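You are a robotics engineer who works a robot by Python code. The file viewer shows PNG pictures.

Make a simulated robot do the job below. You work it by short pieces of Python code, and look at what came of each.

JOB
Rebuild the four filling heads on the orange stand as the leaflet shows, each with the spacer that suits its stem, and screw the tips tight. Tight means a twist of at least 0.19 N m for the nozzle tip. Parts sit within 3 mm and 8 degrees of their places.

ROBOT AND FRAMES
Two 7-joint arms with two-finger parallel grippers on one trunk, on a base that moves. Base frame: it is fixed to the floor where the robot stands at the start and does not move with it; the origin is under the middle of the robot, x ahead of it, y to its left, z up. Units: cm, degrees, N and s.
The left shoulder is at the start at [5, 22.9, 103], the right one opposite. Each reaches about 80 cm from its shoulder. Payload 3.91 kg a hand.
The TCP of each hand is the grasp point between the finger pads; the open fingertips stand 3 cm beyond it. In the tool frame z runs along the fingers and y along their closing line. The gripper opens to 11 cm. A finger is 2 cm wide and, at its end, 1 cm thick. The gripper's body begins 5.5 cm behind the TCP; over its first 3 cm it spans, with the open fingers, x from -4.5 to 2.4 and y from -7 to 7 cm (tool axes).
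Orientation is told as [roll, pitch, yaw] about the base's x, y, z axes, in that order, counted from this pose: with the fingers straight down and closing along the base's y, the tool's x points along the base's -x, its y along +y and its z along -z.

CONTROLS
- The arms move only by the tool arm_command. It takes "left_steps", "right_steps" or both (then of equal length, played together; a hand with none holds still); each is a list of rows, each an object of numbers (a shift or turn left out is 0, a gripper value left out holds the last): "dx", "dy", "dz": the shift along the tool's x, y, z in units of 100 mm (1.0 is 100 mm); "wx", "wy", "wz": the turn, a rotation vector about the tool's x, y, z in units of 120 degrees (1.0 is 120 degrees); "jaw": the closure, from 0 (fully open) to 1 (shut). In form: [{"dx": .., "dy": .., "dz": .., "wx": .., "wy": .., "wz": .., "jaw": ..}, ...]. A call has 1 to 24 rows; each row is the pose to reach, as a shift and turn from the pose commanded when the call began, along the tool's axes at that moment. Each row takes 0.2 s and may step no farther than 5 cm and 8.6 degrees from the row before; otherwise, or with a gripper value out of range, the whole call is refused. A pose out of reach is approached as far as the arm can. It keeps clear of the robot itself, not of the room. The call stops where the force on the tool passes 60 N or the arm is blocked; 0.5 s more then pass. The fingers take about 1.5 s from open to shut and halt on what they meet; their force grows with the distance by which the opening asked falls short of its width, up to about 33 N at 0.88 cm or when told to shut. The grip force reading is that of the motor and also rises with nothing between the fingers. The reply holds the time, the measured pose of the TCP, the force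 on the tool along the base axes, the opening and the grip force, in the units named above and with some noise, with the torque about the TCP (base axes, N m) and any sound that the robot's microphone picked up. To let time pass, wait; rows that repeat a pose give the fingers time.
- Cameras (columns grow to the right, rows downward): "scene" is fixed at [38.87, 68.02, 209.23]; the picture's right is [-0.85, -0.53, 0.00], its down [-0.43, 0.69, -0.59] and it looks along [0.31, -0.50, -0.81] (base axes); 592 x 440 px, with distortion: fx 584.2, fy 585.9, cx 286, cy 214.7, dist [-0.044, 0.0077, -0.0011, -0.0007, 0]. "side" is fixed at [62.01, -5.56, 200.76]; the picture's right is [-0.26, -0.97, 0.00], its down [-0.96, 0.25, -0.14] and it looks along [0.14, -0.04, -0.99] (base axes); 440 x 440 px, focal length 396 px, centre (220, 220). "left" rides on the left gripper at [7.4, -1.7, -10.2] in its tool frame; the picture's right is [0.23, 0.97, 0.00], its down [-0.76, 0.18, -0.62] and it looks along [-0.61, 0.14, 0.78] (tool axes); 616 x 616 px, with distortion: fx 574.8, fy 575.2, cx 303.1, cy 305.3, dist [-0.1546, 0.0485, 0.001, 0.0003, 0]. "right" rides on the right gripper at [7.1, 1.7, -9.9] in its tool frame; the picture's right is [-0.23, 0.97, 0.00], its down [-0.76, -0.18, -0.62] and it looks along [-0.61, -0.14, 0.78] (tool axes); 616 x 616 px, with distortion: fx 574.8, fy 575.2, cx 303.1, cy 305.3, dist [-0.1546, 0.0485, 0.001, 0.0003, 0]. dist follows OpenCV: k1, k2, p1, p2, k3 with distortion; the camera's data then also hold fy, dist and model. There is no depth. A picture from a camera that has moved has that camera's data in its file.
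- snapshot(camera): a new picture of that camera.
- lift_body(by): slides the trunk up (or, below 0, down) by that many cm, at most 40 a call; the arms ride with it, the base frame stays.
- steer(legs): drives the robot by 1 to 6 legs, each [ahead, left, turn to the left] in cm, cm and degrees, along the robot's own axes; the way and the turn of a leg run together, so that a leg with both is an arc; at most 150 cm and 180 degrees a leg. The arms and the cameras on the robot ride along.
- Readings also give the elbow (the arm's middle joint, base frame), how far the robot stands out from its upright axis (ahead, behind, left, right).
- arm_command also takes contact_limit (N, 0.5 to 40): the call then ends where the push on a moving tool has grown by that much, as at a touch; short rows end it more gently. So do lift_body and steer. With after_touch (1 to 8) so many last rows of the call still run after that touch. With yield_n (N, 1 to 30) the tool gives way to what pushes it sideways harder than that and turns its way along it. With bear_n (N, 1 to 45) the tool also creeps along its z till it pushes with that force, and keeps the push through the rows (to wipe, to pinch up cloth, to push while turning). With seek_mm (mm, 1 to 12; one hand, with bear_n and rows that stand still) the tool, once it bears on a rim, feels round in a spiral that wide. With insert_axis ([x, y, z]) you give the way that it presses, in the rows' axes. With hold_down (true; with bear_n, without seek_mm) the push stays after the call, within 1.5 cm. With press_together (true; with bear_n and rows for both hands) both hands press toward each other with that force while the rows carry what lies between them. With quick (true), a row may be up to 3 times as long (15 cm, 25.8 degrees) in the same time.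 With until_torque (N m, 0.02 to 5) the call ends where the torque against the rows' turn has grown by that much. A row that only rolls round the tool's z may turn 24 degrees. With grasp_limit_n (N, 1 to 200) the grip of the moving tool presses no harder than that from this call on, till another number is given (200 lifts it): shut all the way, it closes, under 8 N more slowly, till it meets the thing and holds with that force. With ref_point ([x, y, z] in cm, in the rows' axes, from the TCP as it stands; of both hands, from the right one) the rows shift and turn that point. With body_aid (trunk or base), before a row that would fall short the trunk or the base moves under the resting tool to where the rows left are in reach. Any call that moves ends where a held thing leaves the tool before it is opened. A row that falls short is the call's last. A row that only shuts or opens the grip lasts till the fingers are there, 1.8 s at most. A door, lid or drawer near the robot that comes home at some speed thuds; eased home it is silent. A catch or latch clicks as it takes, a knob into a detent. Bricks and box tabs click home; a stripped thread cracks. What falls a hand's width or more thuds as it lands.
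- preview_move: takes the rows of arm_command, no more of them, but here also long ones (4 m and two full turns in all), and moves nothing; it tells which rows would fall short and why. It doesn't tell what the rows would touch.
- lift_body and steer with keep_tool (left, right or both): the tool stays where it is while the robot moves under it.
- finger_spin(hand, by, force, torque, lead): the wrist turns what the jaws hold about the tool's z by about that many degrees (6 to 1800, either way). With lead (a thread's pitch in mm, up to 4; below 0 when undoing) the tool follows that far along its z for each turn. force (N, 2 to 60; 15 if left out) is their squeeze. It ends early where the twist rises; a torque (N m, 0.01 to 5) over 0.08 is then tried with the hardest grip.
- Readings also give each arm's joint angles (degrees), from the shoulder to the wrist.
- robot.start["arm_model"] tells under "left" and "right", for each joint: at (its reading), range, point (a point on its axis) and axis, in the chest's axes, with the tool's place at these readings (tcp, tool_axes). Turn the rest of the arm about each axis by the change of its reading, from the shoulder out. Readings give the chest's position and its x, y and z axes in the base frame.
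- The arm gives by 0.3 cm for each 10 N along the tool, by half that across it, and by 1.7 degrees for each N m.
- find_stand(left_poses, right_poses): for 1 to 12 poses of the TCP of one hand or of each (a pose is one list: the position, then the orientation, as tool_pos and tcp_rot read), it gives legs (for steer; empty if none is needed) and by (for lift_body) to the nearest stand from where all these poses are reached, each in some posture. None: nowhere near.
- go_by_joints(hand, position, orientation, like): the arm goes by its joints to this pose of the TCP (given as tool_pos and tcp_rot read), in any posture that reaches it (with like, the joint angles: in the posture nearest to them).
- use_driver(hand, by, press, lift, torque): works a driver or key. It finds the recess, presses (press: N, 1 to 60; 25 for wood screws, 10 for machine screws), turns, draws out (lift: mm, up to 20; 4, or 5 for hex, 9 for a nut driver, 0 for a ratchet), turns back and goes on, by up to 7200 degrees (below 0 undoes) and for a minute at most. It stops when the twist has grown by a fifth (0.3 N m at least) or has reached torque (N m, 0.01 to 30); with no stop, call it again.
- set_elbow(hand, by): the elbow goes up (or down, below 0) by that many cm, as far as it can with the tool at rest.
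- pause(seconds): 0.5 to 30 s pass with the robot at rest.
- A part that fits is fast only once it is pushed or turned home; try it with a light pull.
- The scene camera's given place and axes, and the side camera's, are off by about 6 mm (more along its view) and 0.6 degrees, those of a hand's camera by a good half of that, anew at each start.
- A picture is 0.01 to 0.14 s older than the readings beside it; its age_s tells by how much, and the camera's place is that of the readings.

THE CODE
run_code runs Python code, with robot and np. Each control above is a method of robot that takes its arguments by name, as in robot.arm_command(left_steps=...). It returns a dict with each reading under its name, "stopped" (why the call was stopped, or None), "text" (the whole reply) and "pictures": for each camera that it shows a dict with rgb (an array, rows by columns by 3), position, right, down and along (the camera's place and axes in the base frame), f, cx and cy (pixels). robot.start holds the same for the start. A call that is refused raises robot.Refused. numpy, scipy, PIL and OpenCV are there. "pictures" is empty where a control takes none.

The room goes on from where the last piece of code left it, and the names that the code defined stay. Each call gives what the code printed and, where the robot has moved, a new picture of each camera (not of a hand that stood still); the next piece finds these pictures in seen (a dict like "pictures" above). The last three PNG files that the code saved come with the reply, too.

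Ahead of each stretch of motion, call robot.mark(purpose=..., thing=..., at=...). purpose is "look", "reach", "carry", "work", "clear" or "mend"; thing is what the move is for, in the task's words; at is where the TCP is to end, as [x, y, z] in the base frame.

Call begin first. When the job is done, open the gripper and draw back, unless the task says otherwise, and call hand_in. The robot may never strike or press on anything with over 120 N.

Request:
begin()

```text
The code runs in /workdir/runs/start0.
clock: 0.0
left_tool_pos: [32.46, 13.7, 118.12]
left_tcp_rot: [0.0, 0.0, 0.0]
left_wrist_force: [-0.1, -0.4, 0.1]
left_wrist_torque: [0.0, -0.01, -0.02]
left_grip_width: 11.0
left_gripper_force: 0.0
left_joint angles: [137.8, 33.7, -85.5, 93.3, 135.2, -115.2, 71.9]
left_elbow: [23.0, 38.21, 123.09]
right_tool_pos: [39.87, -11.85, 115.8]
right_tcp_rot: [0.1, -0.1, 0.0]
right_wrist_force: [0.3, 0.0, 0.6]
right_wrist_torque: [0.01, 0.0, 0.0]
right_grip_width: 11.0
right_gripper_force: 0.0
right_joint angles: [129.1, 27.2, -85.0, 82.3, -55.8, 115.2, -115.3]
right_elbow: [27.01, -35.42, 121.33]
trunk travel left (down, up): [-25.0, 25.3]
robot x, y, heading: [0.25, -0.12, -0.1]
stands out: [44.5, 29.5, 44.7, 41.8]
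chest position: [-0.02, 0.0, 103.04]
chest axes: [[1.0, 0.0, 0.0], [0.0, 1.0, 0.0], [0.0, 0.0, 1.0]]
at 0 s; pictures: scene, right, left, side
```

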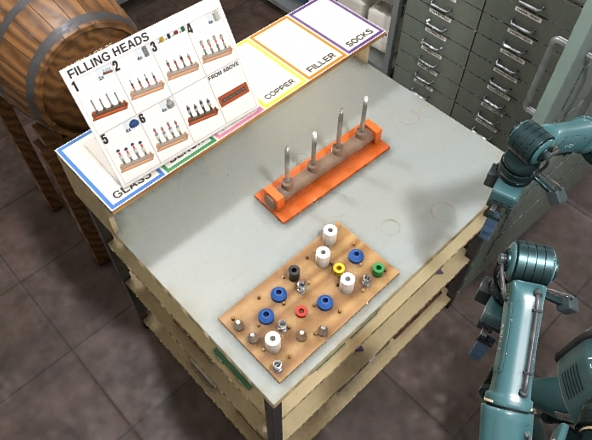

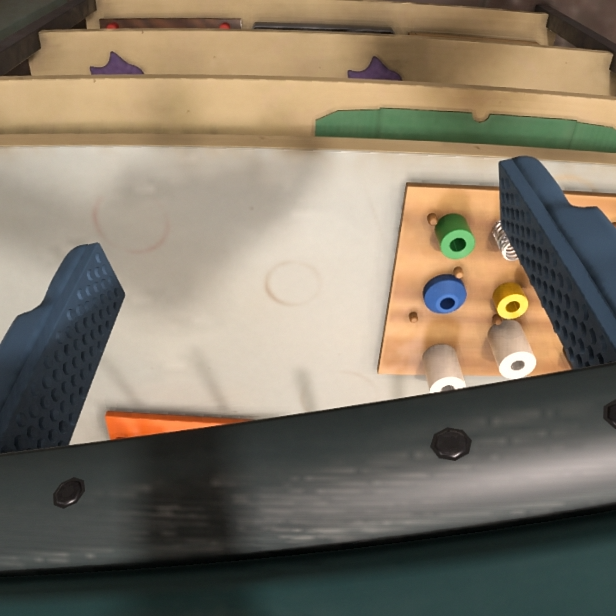

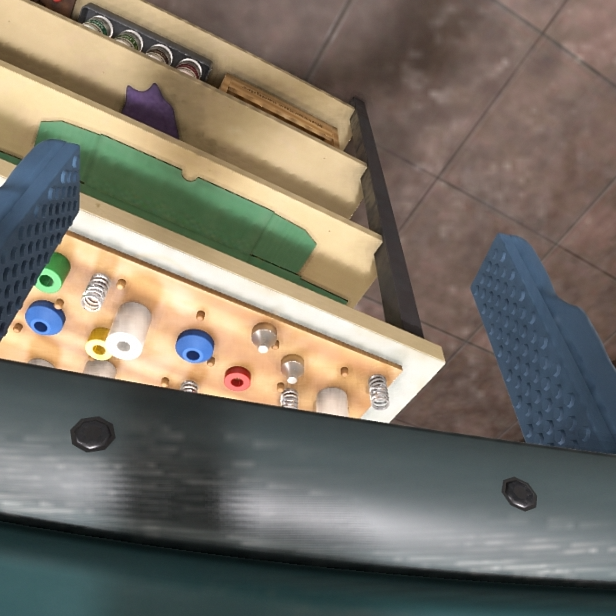

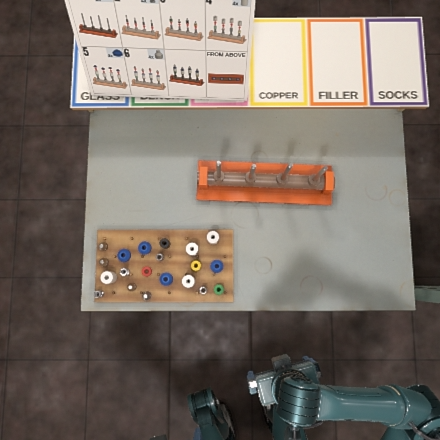

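```python
from PIL import Image
import cv2, json
S=robot.start
print(S.keys())
P=S['pictures']
for k,v in P.items():
    print(k,{a:(b if a!='rgb' else b.shape) for a,b in v.items()})
def crop(img,x0,y0,x1,y1,s,name):
    im=Image.fromarray(img[y0:y1,x0:x1]).resize((int((x1-x0)*s),int((y1-y0)*s)),Image.BICUBIC); im.save(name)
crop(P['scene']['rgb'],50,0,270,200,5,'a.png')
crop(P['side']['rgb'],70,0,270,110,6,'b.png')
crop(P['scene']['rgb'],210,80,420,390,4,'c.png')
print(S['arm_model'])
```

```text
dict_keys(['stopped', 'text', 'clock', 'left_tool_pos', 'left_tcp_rot', 'left_wrist_force', 'left_wrist_torque', 'left_grip_width', 'left_gripper_force', 'left_joint angles', 'left_elbow', 'right_tool_pos', 'right_tcp_rot', 'right_wrist_force', 'right_wrist_torque', 'right_grip_width', 'right_gripper_force', 'right_joint angles', 'right_elbow', 'trunk travel left (down, up)', 'robot x, y, heading', 'stands out', 'chest position', 'chest axes', 'pictures', 'arm_model'])
scene {'position': array([ 38.87,  68.02, 209.23]), 'right': array([-0.8509, -0.5254,  0.    ]), 'down': array([-0.4256,  0.6892, -0.5864]), 'along': array([ 0.3081, -0.4989, -0.81  ]), 'f': 584.2, 'cx': 286.0, 'cy': 214.7, 'fy': 585.9, 'dist': array([-0.044 ,  0.0077, -0.0011, -0.0007,  0.    ]), 'model': 'radial', 'age_s': 0.021, 'rgb': (440, 592, 3)}
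right {'position': array([ 32.87, -10.14, 125.78]), 'right': array([0.2284, 0.9736, 0.0017]), 'down': array([ 0.7603, -0.1794,  0.6243]), 'along': array([ 0.6081, -0.1412, -0.7812]), 'f': 574.8, 'cx': 303.1, 'cy': 305.3, 'fy': 575.2, 'dist': array([-0.1546,  0.0485,  0.001 ,  0.0003,  0.    ]), 'model': 'radial', 'age_s': 0.028, 'rgb': (616, 616, 3)}
left {'position': array([ 24.99,  11.88, 128.32]), 'right': array([-0.2277,  0.9738, -0.    ]), 'down': array([0.7621, 0.1782, 0.6223]), 'along': array([ 0.606 ,  0.1417, -0.7827]), 'f': 574.8, 'cx': 303.1, 'cy': 305.3, 'fy': 575.2, 'dist': array([-0.1546,  0.0485,  0.001 ,  0.0003,  0.    ]), 'model': 'radial', 'age_s': 0.033, 'rgb': (616, 616, 3)}
side {'position': array([ 62.01,  -5.56, 200.76]), 'right': array([-0.256 , -0.9667,  0.    ]), 'down': array([-0.957 ,  0.2535, -0.1409]), 'along': array([ 0.1362, -0.0361, -0.99  ]), 'f': 396.2, 'cx': 220.0, 'cy': 220.0, 'age_s': 0.031, 'rgb': (440, 440, 3)}
{'left': {'at': [137.83, 33.7, -85.53, 93.35, 135.25, -115.17, 71.92], 'range': [[-66.0, 170.0], [-23.0, 147.0], [-147.0, 147.0], [2.0, 144.0], [-164.0, 164.0], [-115.0, 115.0], [-172.0, 172.0]], 'point': [[5.0, 16.46, 0.0], [5.0, 22.9, 0.0], [10.19, 28.06, 5.73], [22.94, 38.44, 20.04], [26.78, 31.19, 25.41], [32.5, 13.64, 34.09], [32.5, 13.64, 28.59]], 'axis': [[0.0, -1.0, 0.0], [-0.7412, 0.0, 0.6713], [-0.5585, -0.5548, -0.6167], [0.768, -0.0648, -0.6372], [-0.2804, 0.8604, -0.4255], [-0.9508, -0.3098, 0.0001], [0.0, 0.0003, 1.0]], 'slides': [False, False, False, False, False, False, False], 'tcp': [32.5, 13.63, 15.09], 'tool_axes': [[-1.0, 0.0006, 0.0], [0.0006, 1.0, -0.0003], [0.0, -0.0003, -1.0]]}, 'right': {'at': [129.12, 27.22, -85.0, 82.32, -55.79, 115.16, -115.29], 'range': [[-66.0, 170.0], [-23.0, 147.0], [-147.0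, 147.0], [2.0, 144.0], [-164.0, 164.0], [-115.0, 115.0], [-172.0, 172.0]], 'point': [[5.0, -16.46, 0.0], [5.0, -22.9, 0.0], [11.42, -27.15, 5.22], [26.98, -35.31, 18.11], [32.0, -28.61, 23.22], [39.91, -11.94, 31.93], [39.91, -11.94, 26.43]], 'axis': [[0.0, -1.0, 0.0], [0.631, 0.0, -0.7758], [0.6899, -0.4574, 0.5611], [-0.6595, -0.0776, 0.7477], [0.3879, 0.8169, 0.4269], [-0.9032, 0.4291, -0.0003], [0.0011, 0.0016, -1.0]], 'slides': [False, False, False, False, False, False, False], 'tcp': [39.93, -11.91, 12.93], 'tool_axes': [[-1.0, 0.0021, -0.0011], [0.0021, 1.0, 0.0016], [0.0011, 0.0016, -1.0]]}}
at 0 s; pictures: a.png, b.png, c.png
```

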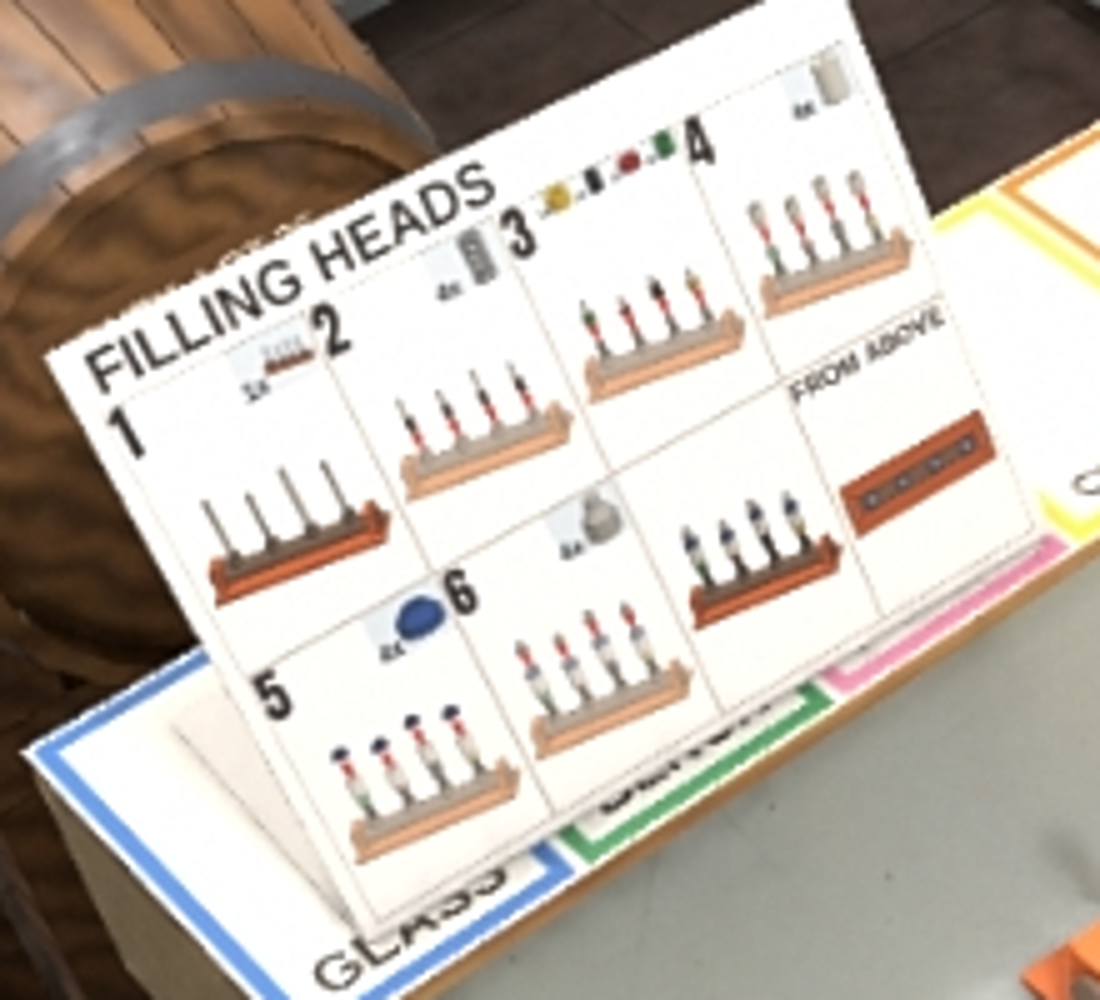

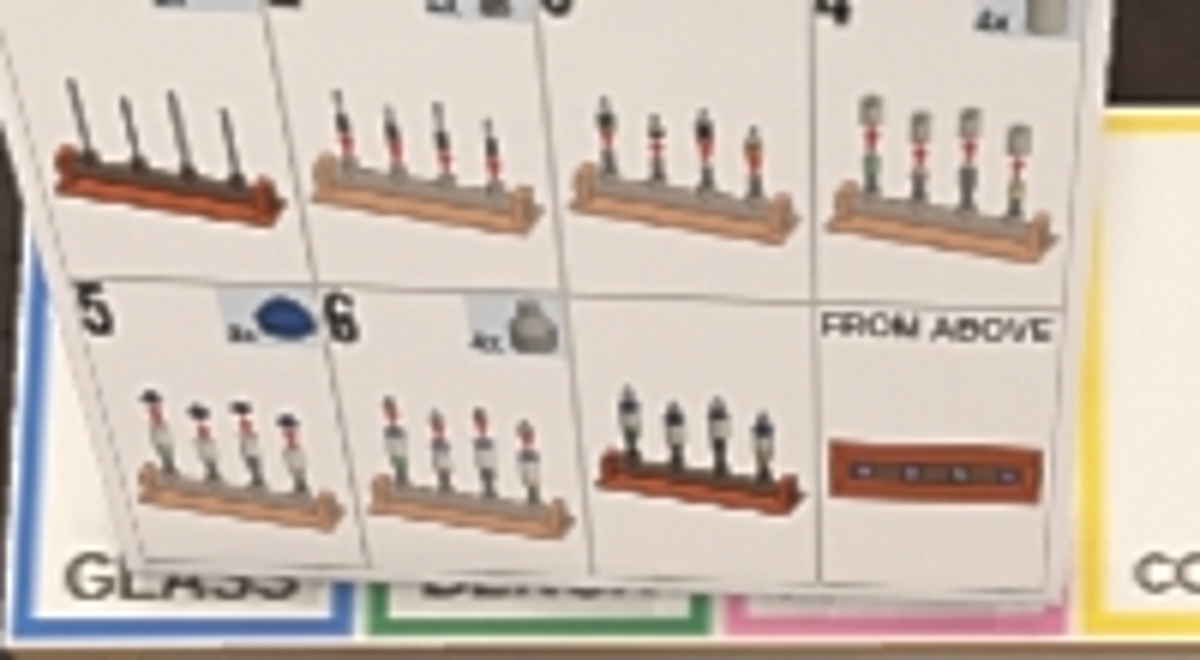

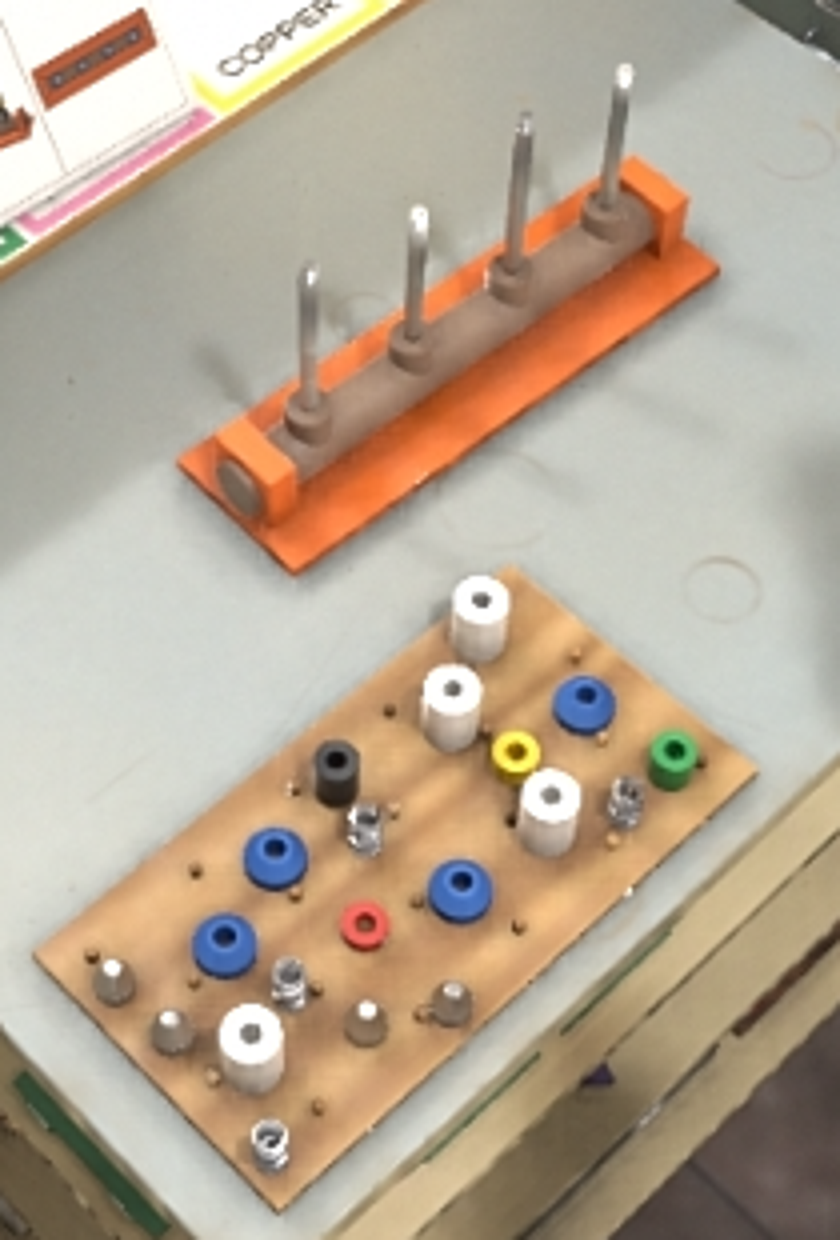

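```python
from scipy.spatial.transform import Rotation as Rot
def avg(cam,n=8):
    acc=[];
    for i in range(n):
        r=robot.snapshot(camera=cam); p=r['pictures'][cam]; acc.append(p['rgb'].astype(float))
    q=dict(p); q['rgb']=np.clip(np.mean(acc,0)+.5,0,255).astype(np.uint8); q['read']={k:v for k,v in r.items() if k not in('pictures','text')}
    return q
A={c:avg(c,10) for c in ['scene','side','left','right']}
def crop(img,x0,y0,x1,y1,s,name,grid=0):
    im=cv2.resize(img[y0:y1,x0:x1],None,fx=s,fy=s,interpolation=cv2.INTER_CUBIC).copy()
    if grid:
        for x in range((x0//grid+1)*grid,x1,grid):
            X=int((x-x0+.5)*s); cv2.line(im,(X,0),(X,8),(255,0,0),1); cv2.putText(im,str(x),(X+2,18),0,.4,(255,0,0),1)
        for y in range((y0//grid+1)*grid,y1,grid):
            Y=int((y-y0+.5)*s); cv2.line(im,(0,Y),(8,Y),(255,0,0),1); cv2.putText(im,str(y),(10,Y+4),0,.4,(255,0,0),1)
    Image.fromarray(im).save(name)
crop(A['scene']['rgb'],60,0,260,190,6,'a.png')
crop(A['side']['rgb'],85,220,245,310,8,'b.png',10)
crop(A['side']['rgb'],185,140,345,215,8,'c.png',10)
print(A['scene']['read']['clock'])
```

```text
Traceback (most recent call last):
  File "code2", line 21, in <module>
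    print(A['scene']['read']['clock'])
          ~~~~~~~~~~~~~~~~~~^^^^^^^^^
KeyError: 'clock'
at 0 s; pictures: a.png, b.png, c.png
```

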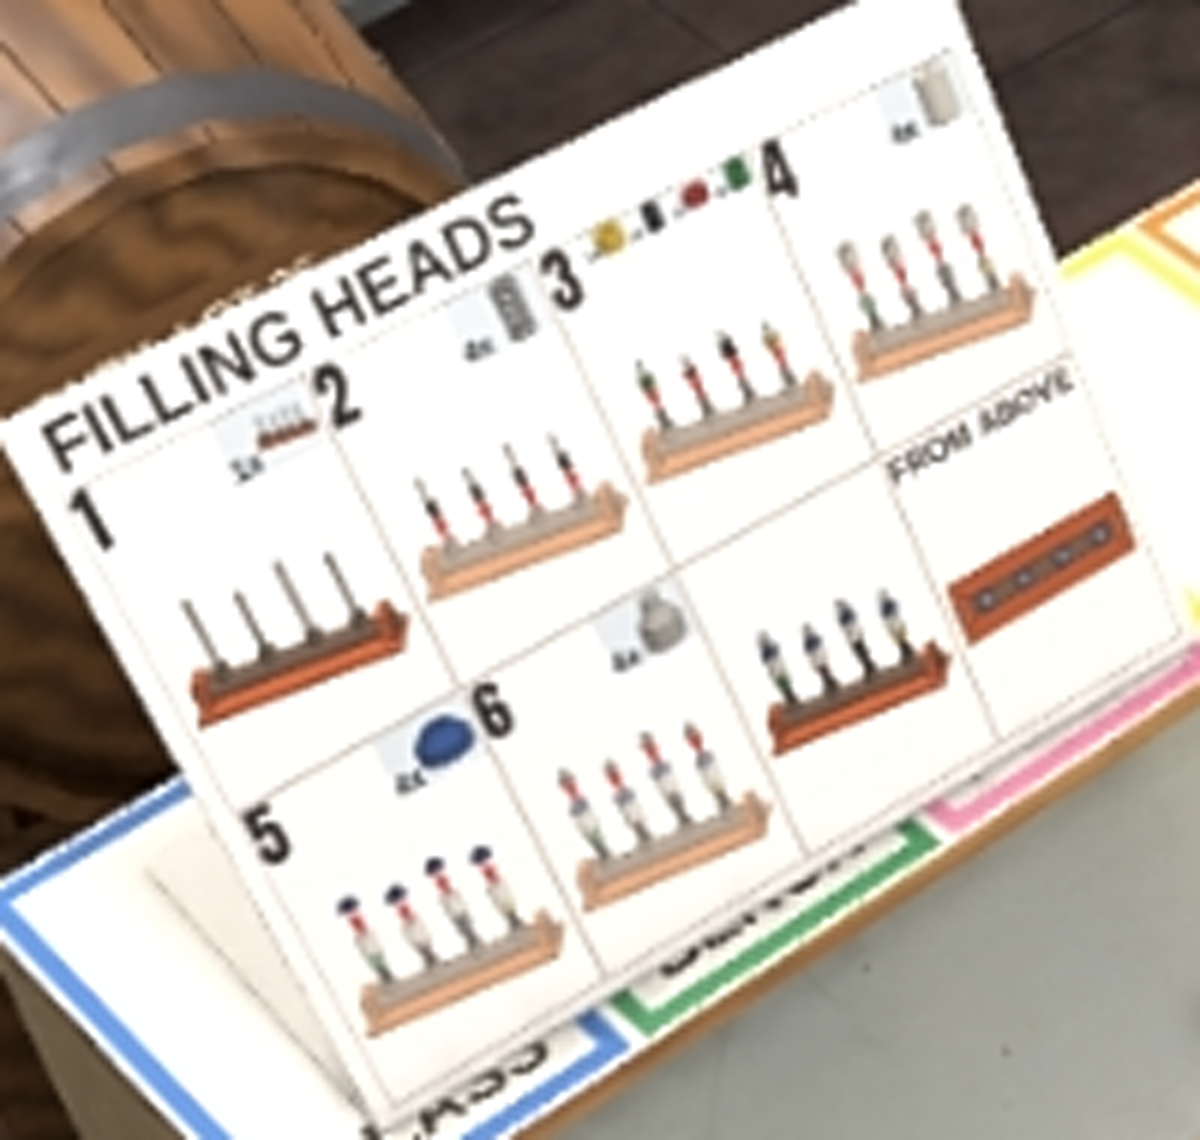

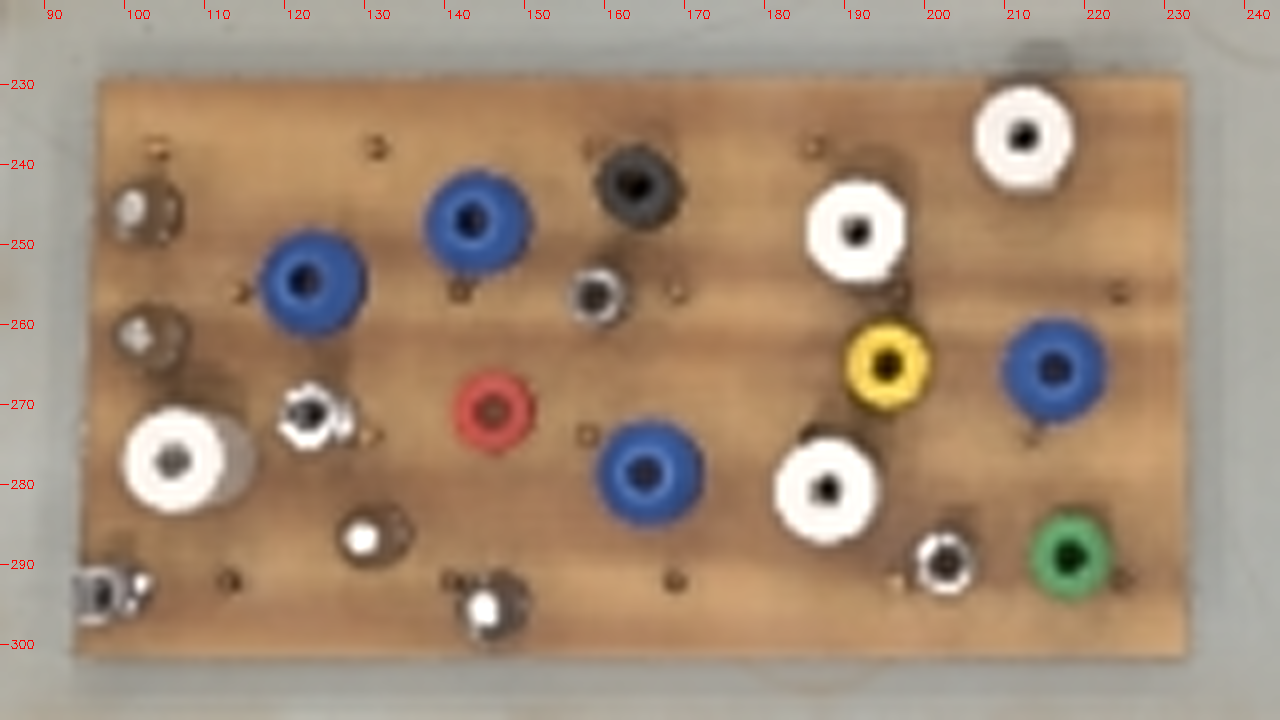

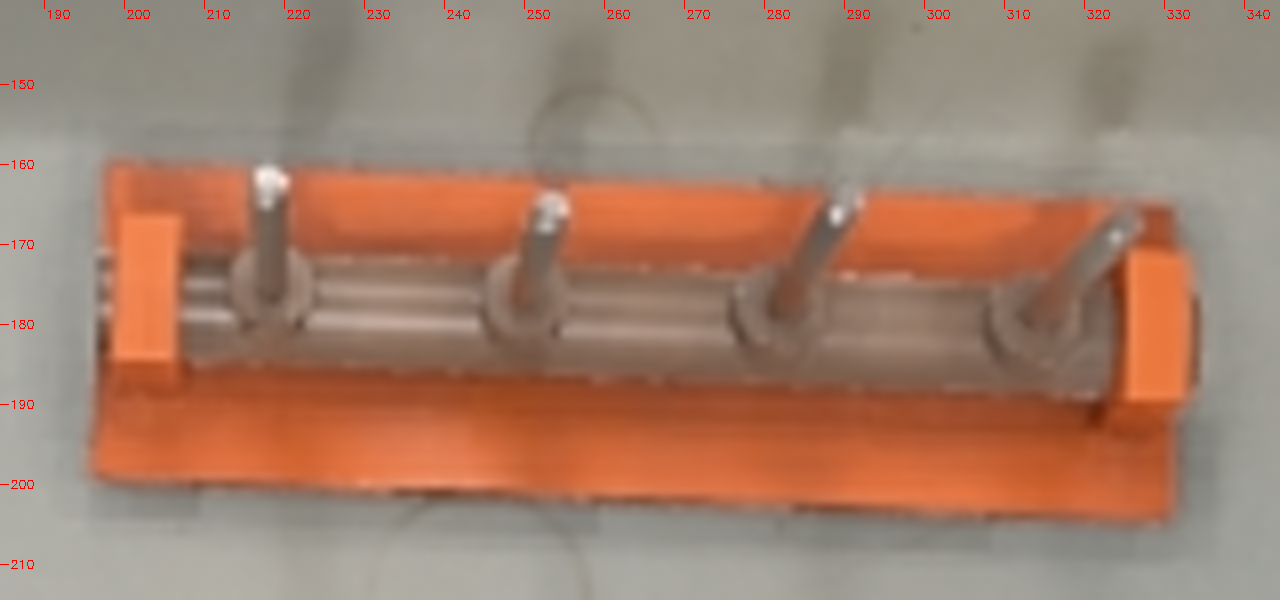

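```python
crop(A['scene']['rgb'],210,215,410,390,6,'a.png',10)
crop(A['left']['rgb'],0,220,420,440,3,'b.png',20)
crop(A['right']['rgb'],360,160,616,410,4,'c.png',20)
```

```text
at 0 s; pictures: a.png, b.png, c.png
```

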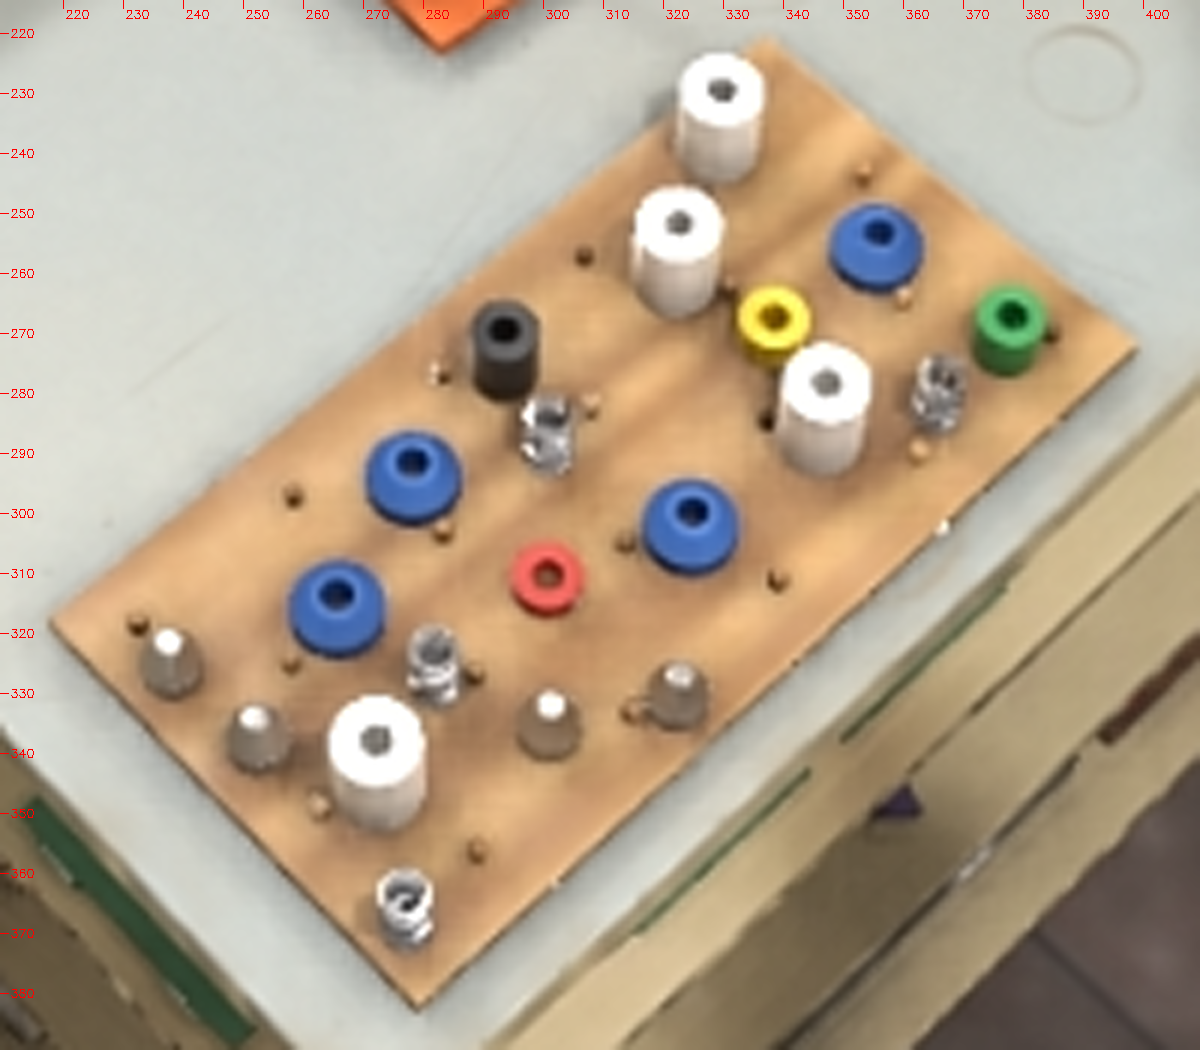

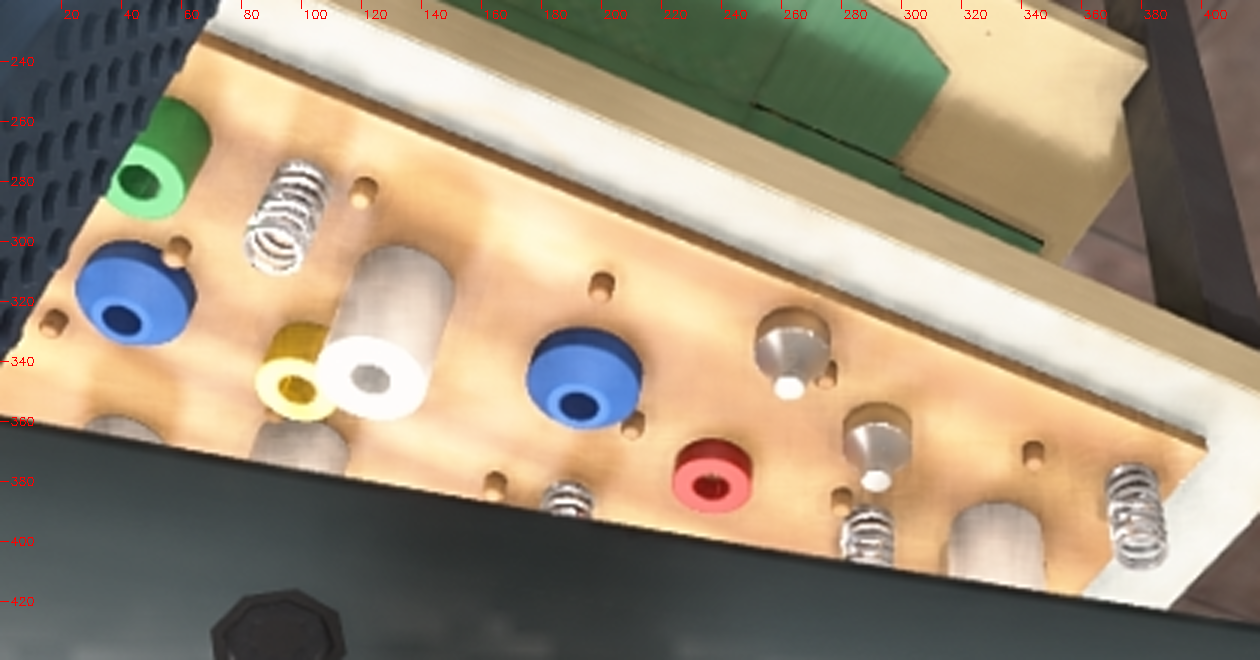

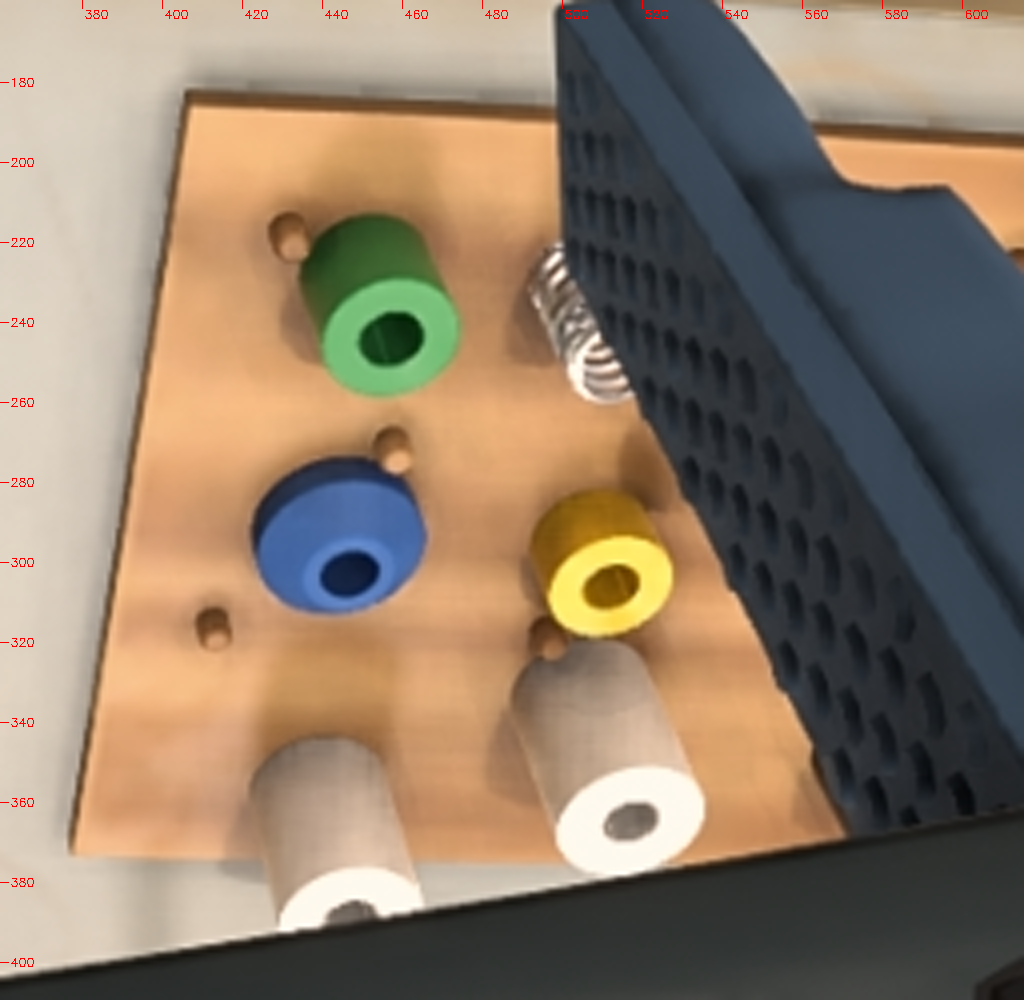

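```python
crop(A['scene']['rgb'],245,85,400,230,7,'a.png',10)
```

```text
at 0 s; pictures: a.png
```

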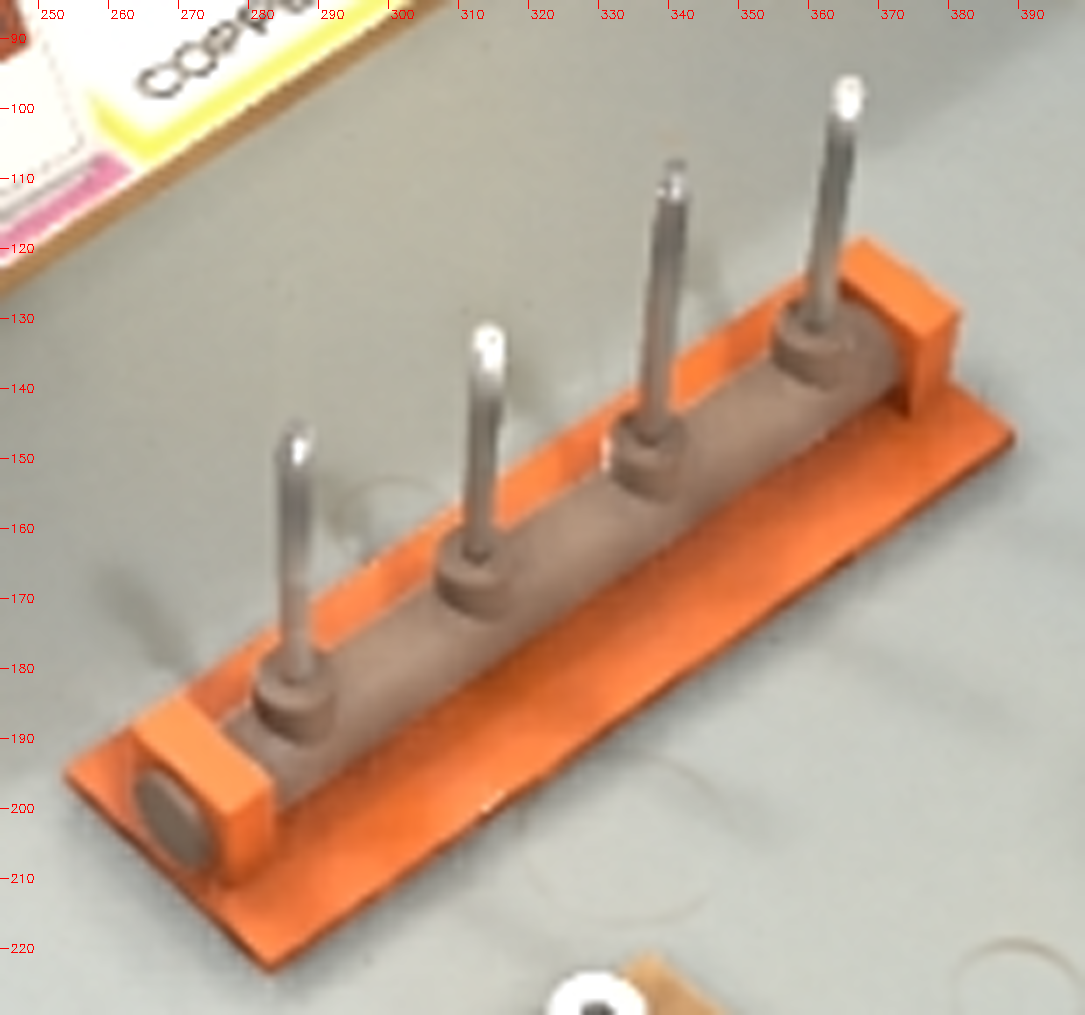

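```python
from scipy.optimize import least_squares
def camR(c): 
    M=np.array([c['right'],c['down'],c['along']],float); U,_,Vt=np.linalg.svd(M); return U@Vt
def proj(c,X,d=None):
    X=np.atleast_2d(np.array(X,float)); R=camR(c); p=np.array(c['position'],float)
    q=(X-p)@R.T
    if d is not None: q=Rot.from_rotvec(np.radians(d[3:6])).apply(q-d[:3])
    x=q[:,0]/q[:,2]; y=q[:,1]/q[:,2]
    if 'dist' in c:
        k1,k2,p1,p2,k3=c['dist']; r2=x*x+y*y; f=1+k1*r2+k2*r2**2+k3*r2**3
        x,y=x*f+2*p1*x*y+p2*(r2+2*x*x), y*f+p1*(r2+2*y*y)+2*p2*x*y
    return np.c_[c['f']*x+c['cx'],c.get('fy',c['f'])*y+c['cy']]
def ray(c,uv,d=None):
    K=np.array([[c['f'],0,c['cx']],[0,c.get('fy',c['f']),c['cy']],[0,0,1]])
    n=cv2.undistortPointsIter(np.array([[uv]],float),K,np.array(c.get('dist',np.zeros(5)),float),None,None,(3,50,1e-10))[0,0]
    v=np.r_[n,1]; R=camR(c); p=np.array(c['position'],float)
    if d is not None: v=Rot.from_rotvec(np.radians(d[3:6])).inv().apply(v); p=p+R.T@d[:3]
    v=R.T@v; return p,v/np.linalg.norm(v)
def onz(c,uv,z,d=None):
    p,v=ray(c,uv,d); return p+v*(z-p[2])/v[2]
def uc(x0,y0,s,D): return {k:((v[0]+.5)/s+x0-.5,(v[1]+.5)/s+y0-.5) for k,v in D.items()}
O={}
O['scene']=uc(210,215,6,dict(W1=(722,90),W2=(680,222),W3=(827,382),W4=(376,738),B1=(879,232),B2=(413,461),B3=(692,510),B4=(338,594),G=(1011,316),Y=(774,317),K=(504,329),R=(548,574),S1=(943,375),S2=(548,412),S3=(434,648),S4=(404,893),T1=(168,641),T2=(254,717),T3=(551,704),T4=(679,675),cFR=(765,36),cNR=(1137,346),cNL=(418,1006),cFL=(48,622)))
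O['scene'].update(uc(245,85,7,dict(P1=(297,432),P2=(489,333),P3=(676,168),P4=(848,85),C1=(293,675),C2=(477,552),C3=(648,432),C4=(815,320),oFL=(65,773),oNL=(270,966),oNR=(1015,434))))
O['side']=uc(85,220,8,dict(W1=(1023,136),W2=(856,231),W3=(827,489),W4=(173,460),B1=(1054,369),B2=(471,220),B3=(646,473),B4=(304,281),G=(1069,556),Y=(887,366),K=(635,186),R=(493,411),S1=(945,563),S2=(595,296),S3=(308,413),S4=(98,595),T1=(130,207),T2=(136,335),T3=(362,538),T4=(484,609),cFR=(1187,75),cNR=(1188,657),cNL=(72,657),cFL=(101,77)))
O['side'].update(uc(185,140,8,dict(P1=(268,178),P2=(551,205),P3=(847,200),P4=(1127,220),C1=(271,283),C2=(526,296),C3=(782,305),C4=(1037,316),oFL=(107,160),oNL=(93,477),oNR=(1172,518))))
O['left']=uc(0,220,3,dict(W3=(371,379),B1=(121,320),B3=(579,406),G=(139,183),Y=(295,388),R=(711,487),S1=(273,247),S4=(1140,545),T3=(876,481),T4=(789,388),cNL=(1207,449)))
O['right']=uc(360,160,4,dict(G=(390,338),B1=(349,572),Y=(611,586),W2=(631,821),cNR=(189,105),cFR=(76,853)))
names=list(O['scene'])
cams=['scene','side','left','right']
def tri(rays):
    M=np.zeros((3,3)); b=np.zeros(3)
    for p,v in rays: Q=np.eye(3)-np.outer(v,v); M+=Q; b+=Q@p
    return np.linalg.solve(M,b)
X0=np.array([tri([ray(A[c],O[c][n]) for c in cams if n in O[c]]) for n in names])
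def res(x):
    D=x[:24].reshape(4,6); X=x[24:].reshape(-1,3); r=[]
    for i,c in enumerate(cams):
        ns=list(O[c]); r.append(((proj(A[c],X[[names.index(n) for n in ns]],D[i])-np.array([O[c][n] for n in ns]))/.4).ravel())
        r.append(D[i]/(np.array([.4,.4,.7,.4,.4,.4])*(1 if i<2 else .55)))
    g=lambda n:X[names.index(n)]
    for grp in (['W1','W2','W3','W4'],['B1','B2','B3','B4'],['T1','T2','T3','T4'],['cFR','cNR','cNL','cFL'],['C1','C2','C3','C4'],['oFL','oNL','oNR'],['S1','S2','S3','S4']):
        z=np.array([g(n)[2] for n in grp]); r.append((z-z.mean())/.03)
    for i in '1234': r.append((g('P'+i)-g('C'+i))[:2]/.03)
    return np.concatenate(r)
s=least_squares(res,np.r_[np.zeros(24),X0.ravel()],loss='soft_l1')
np.set_printoptions(precision=2,suppress=True,linewidth=150)
D0=dict(zip(cams,s.x[:24].reshape(4,6))); PT=dict(zip(names,s.x[24:].reshape(-1,3)))
print(D0, np.sqrt(np.mean(s.fun**2)))
for n in names: print(n,PT[n],X0[names.index(n)])
```

```text
{'scene': array([-0.23,  0.12,  0.58,  0.21,  0.36,  0.06]), 'side': array([ 0.  , -0.11, -0.2 ,  0.14,  0.26,  0.03]), 'left': array([-0.03,  0.06,  0.14,  0.08, -0.01,  0.03]), 'right': array([-0.05, -0.11, -1.  , -0.01,  0.11,  0.06])} 0.3857003130614771
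W1 [73.17 -5.83 90.23] [72.71 -6.46 91.13]
W2 [71.46  0.59 90.23] [70.97  0.02 90.91]
W3 [63.02  3.9  90.22] [62.68  3.38 90.53]
W4 [69.84 25.45 90.23] [69.53 24.66 90.58]
B1 [65.07 -4.87 87.51] [64.69 -5.21 88.03]
B2 [75.58 14.02 87.51] [75.19 13.25 88.17]
B3 [65.29 10.15 87.51] [64.9   9.63 87.92]
B4 [74.97 20.31 87.51] [74.63 19.51 87.99]
G [58.64 -3.7  88.26] [58.28 -4.05 88.85]
Y [66.75  0.87 87.53] [66.36  0.46 88.  ]
K [75.13  7.9  89.18] [74.72  7.16 89.83]
R [68.81 15.03 86.77] [68.43 14.49 87.12]
S1 [59.56  0.55 88.97] [59.19  0.1  89.36]
S2 [71.77 10.13 88.97] [71.35  9.42 89.79]
S3 [70.28 20.85 88.97] [69.96 20.08 89.43]
S4 [66.03 29.44 88.96] [65.7  28.86 89.23]
T1 [79.06 25.58 88.32] [78.75 24.75 88.65]
T2 [74.6  26.4  88.32] [74.32 25.57 88.5 ]
T3 [65.61 20.2  88.32] [65.21 19.66 88.7 ]
T4 [62.15 16.62 88.32] [61.77 16.12 88.66]
cFR [ 74.25 -12.1   85.57] [ 73.72 -12.53  86.43]
cNR [54.1  -6.78 85.57] [53.72 -7.17 86.74]
cNL [64.23 31.7  85.58] [63.84 31.12 85.98]
cFL [84.38 26.38 85.57] [84.08 25.52 85.83]
P1 [ 89.35 -11.83 105.34] [ 88.63 -12.32 106.54]
P2 [ 86.62 -20.35 104.06] [ 85.88 -20.65 105.45]
P3 [ 84.02 -28.92 106.19] [ 83.14 -28.94 107.9 ]
P4 [ 81.39 -37.5  104.7 ] [ 80.61 -37.48 106.36]
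C1 [ 89.35 -11.82  92.38] [ 88.79 -12.39  93.36]
C2 [ 86.62 -20.35  92.38] [ 85.97 -20.81  93.62]
C3 [ 84.02 -28.93  92.39] [ 83.35 -29.26  93.84]
C4 [ 81.39 -37.5   92.38] [ 80.62 -37.63  94.04]
oFL [97.01 -7.48 86.04] [96.34 -8.12 87.18]
oNL [85.58 -4.01 86.04] [85.   -4.65 87.12]
oNR [ 73.92 -41.96  86.04] [ 73.27 -42.19  87.52]
at 0 s; pictures: none, as the robot has not moved
```

```python
for c in ['scene','side']:
    print(c,proj(A[c],[[30,0,0],[30,0,30],[30,25,20],[30,-25,20],[0,0,30],[20,0,30],[0,30,30]],D0[c]))
crop(A['scene']['rgb'],400,100,592,440,3,'a.png',20)
crop(A['side']['rgb'],140,290,440,440,4,'b.png',20)
for uv in [(81,311),(414,310),(402,110),(90,110)]: print(onz(A['side'],uv,85.2,D0['side']))
st=[[*PT['P%d'%i][:2],z,0,0,0] for i in (1,4) for z in (98,113)]
tr=[[*PT[n][:2],89,0,0,0] for n in ('S4','T1','G','W1')]
for kw in (dict(left_poses=st+tr),dict(right_poses=st+tr),dict(left_poses=st),dict(right_poses=st),dict(left_poses=st[:2]+tr,right_poses=st+tr[2:])):
    try: print(list(kw),robot.find_stand(**kw)['text'])
    except Exception as e: print(e)
```

```text
scene [[415.12 442.91]
 [432.72 416.98]
 [391.36 498.95]
 [456.88 362.32]
 [527.49 470.93]
 [463.39 434.48]
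 [489.68 572.49]]
side [[227.44 342.15]
 [228.47 354.18]
 [173.06 364.71]
 [282.62 334.85]
 [247.53 428.35]
 [234.72 378.5 ]
 [175.78 448.39]]
[62.61 35.95 85.2 ]
[ 38.65 -56.14  85.2 ]
[ 96.52 -71.81  85.2 ]
[121.1  20.7  85.2]
['left_poses'] legs: [[15.0, -15.0, 0.0], [0.0, 0.0, -60.0]]
by: 20.0
['right_poses'] legs: [[22.5, 7.5, 0.0], [0.0, 0.0, 30.0]]
by: 20.0
['left_poses'] legs: [[22.5, 0.0, 0.0], [0.0, 0.0, -90.0]]
by: 20.0
['right_poses'] legs: [[22.5, 0.0, 0.0], [0.0, 0.0, 60.0]]
by: 20.0
['left_poses', 'right_poses'] legs: None
by: None
at 0 s; pictures: scene, side, a.png, b.png
```

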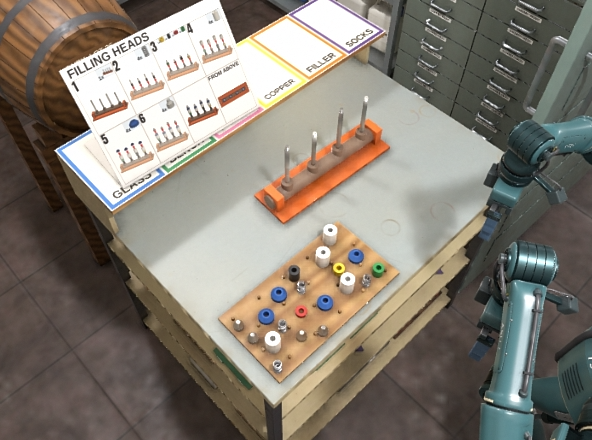

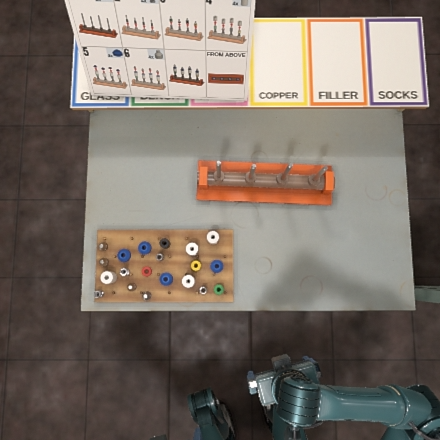

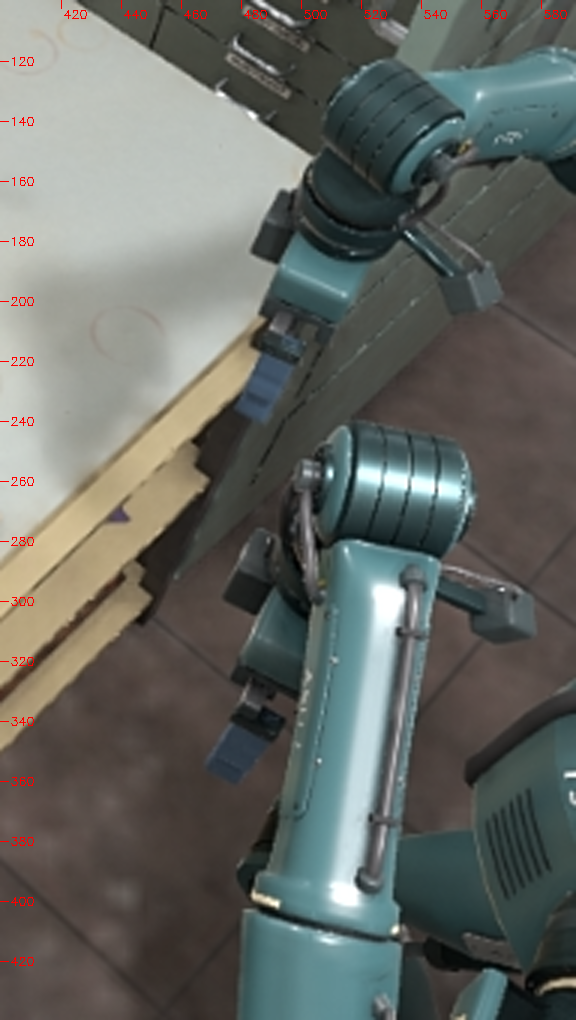

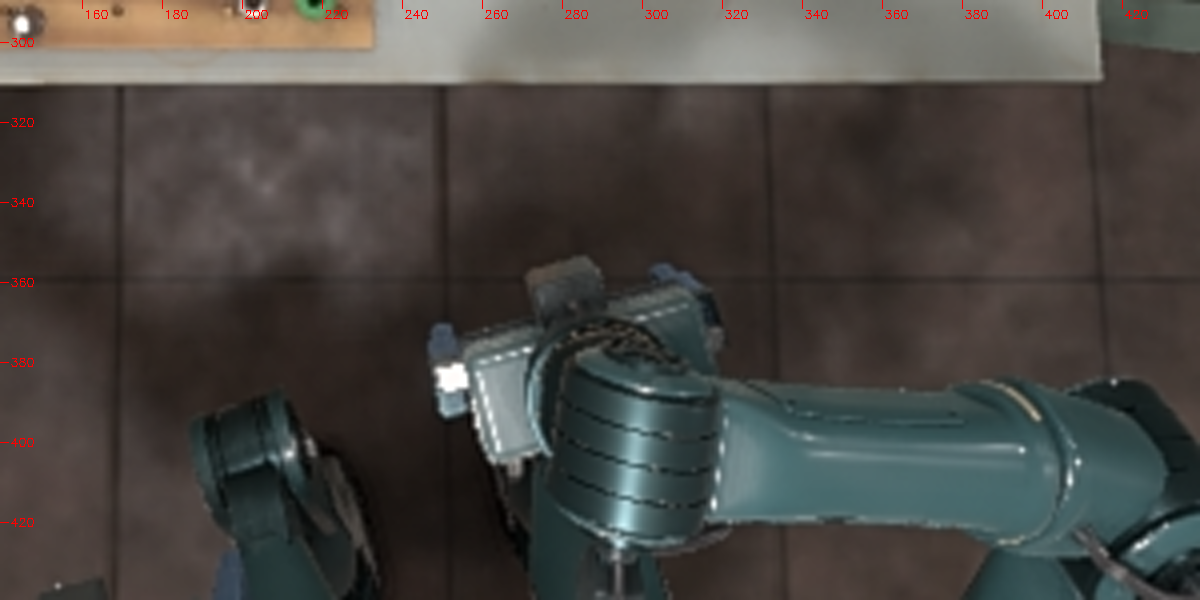

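```python
for uv in [(188,395),(210,388),(220,400)]: print([onz(A['side'],uv,z,D0['side']) for z in (5,15,25)])
# shelf front edge
print(tri([ray(A['side'],(70.5,107),D0['side']),ray(A['scene'],(109,211),D0['scene'])]), tri([ray(A['side'],(429,106),D0['side']),ray(A['scene'],(386,32),D0['scene'])]))
r=[robot.snapshot(camera='right') for i in range(3)]
print(r[0].keys()); print([q['pictures']['right']['position'] for q in r],[q['pictures']['right']['along'] for q in r]); print(r[0]['text'])
AM=S['arm_model']
def fk(h,q):
    m=AM[h]; R=np.eye(3); t=np.zeros(3); el=None
    for i in range(7):
        a=np.array(m['axis'][i],float); a/=np.linalg.norm(a); p=np.array(m['point'][i],float)
        if i==3: el=R@p+t
        Ri=Rot.from_rotvec(a*np.radians(q[i]-m['at'][i])).as_matrix()
        t=R@(p-Ri@p)+t; R=R@Ri
    return R@np.array(m['tcp'])+t, R@np.array(m['tool_axes']).T, el
R0=np.diag([-1.,1,-1])
def Rof(rpy): return Rot.from_euler('xyz',rpy,degrees=True).as_matrix()@R0
for h in ('left','right'):
    m=AM[h]; p=np.array(m['point']); print(h,np.linalg.norm(p[3]-p[1]),np.linalg.norm(p[5]-p[3]),np.linalg.norm(np.array(m['tcp'])-p[5]))
    q=np.array(m['at']); 
    for q4 in (2,20,40):
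        q[3]=q4; t,R,_=fk(h,q); print(q4,np.linalg.norm(t-19*R[:,2]-p[1]))
def reach(h,b,hd,zs):
    sh=np.array(b)+Rot.from_euler('z',hd,degrees=True).apply([5,22.9 if h=='left' else -22.9,0])[:2]
    pts=[[*PT['P%d'%i][:2],z] for i in (1,4) for z in (98,116)]+[[*PT[n][:2],89] for n in ('S4','T1','G','W1')]
    return np.array([np.linalg.norm(np.array(p)+[0,0,19]-np.r_[sh,zs]) for p in pts])
for h,b,hd in [('right',(22.5,7.5),30),('left',(15,-15),-60),('right',(24,7.5),45),('right',(22.5,0),45),('left',(17,-15),-75),('left',(20,-10),-60)]:
    print(h,b,hd,reach(h,b,hd,123))
```

```text
[array([12.26, 24.01,  5.  ]), array([14.8, 22.5, 15. ]), array([17.34, 20.99, 25.  ])]
[array([12.67, 13.2 ,  5.  ]), array([15.19, 12.24, 15.  ]), array([17.71, 11.28, 25.  ])]
[array([ 6.28, 10.01,  5.  ]), array([ 9.12,  9.21, 15.  ]), array([11.97,  8.42, 25.  ])]
[116.27  22.45  99.56] [ 91.49 -71.31  99.04]
dict_keys(['stopped', 'text', 'taken', 'pictures'])
[array([ 32.87, -10.14, 125.78]), array([ 32.87, -10.14, 125.78]), array([ 32.87, -10.14, 125.78])] [array([ 0.61, -0.14, -0.78]), array([ 0.61, -0.14, -0.78]), array([ 0.61, -0.14, -0.78])]
taken
left 31.06343187736989 30.06386701673622 19.00000263157877
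2 61.06043683058749
20 60.76766667597597
40 58.689488822192985
right 31.066068306111735 30.072149906516497 19.000034210495517
2 61.067419147392755
20 60.7735781138984
40 58.69403955917817
right (22.5, 7.5) 30 [51.46 52.5  51.57 52.61 50.37 56.06 26.02 38.19]
left (15, -15) -60 [52.51 53.53 53.42 54.42 49.41 55.55 26.39 38.91]
right (24, 7.5) 45 [46.5  47.64 50.   51.07 43.81 49.18 21.2  33.05]
right (22.5, 0) 45 [47.51 48.63 46.76 47.9  50.63 55.17 23.97 35.06]
left (17, -15) -75 [49.35 50.43 47.66 48.78 52.53 57.25 25.72 36.92]
left (20, -10) -60 [48.24 49.34 52.53 53.55 42.79 48.83 22.17 34.42]
at 0 s; pictures: none, as the robot has not moved
```

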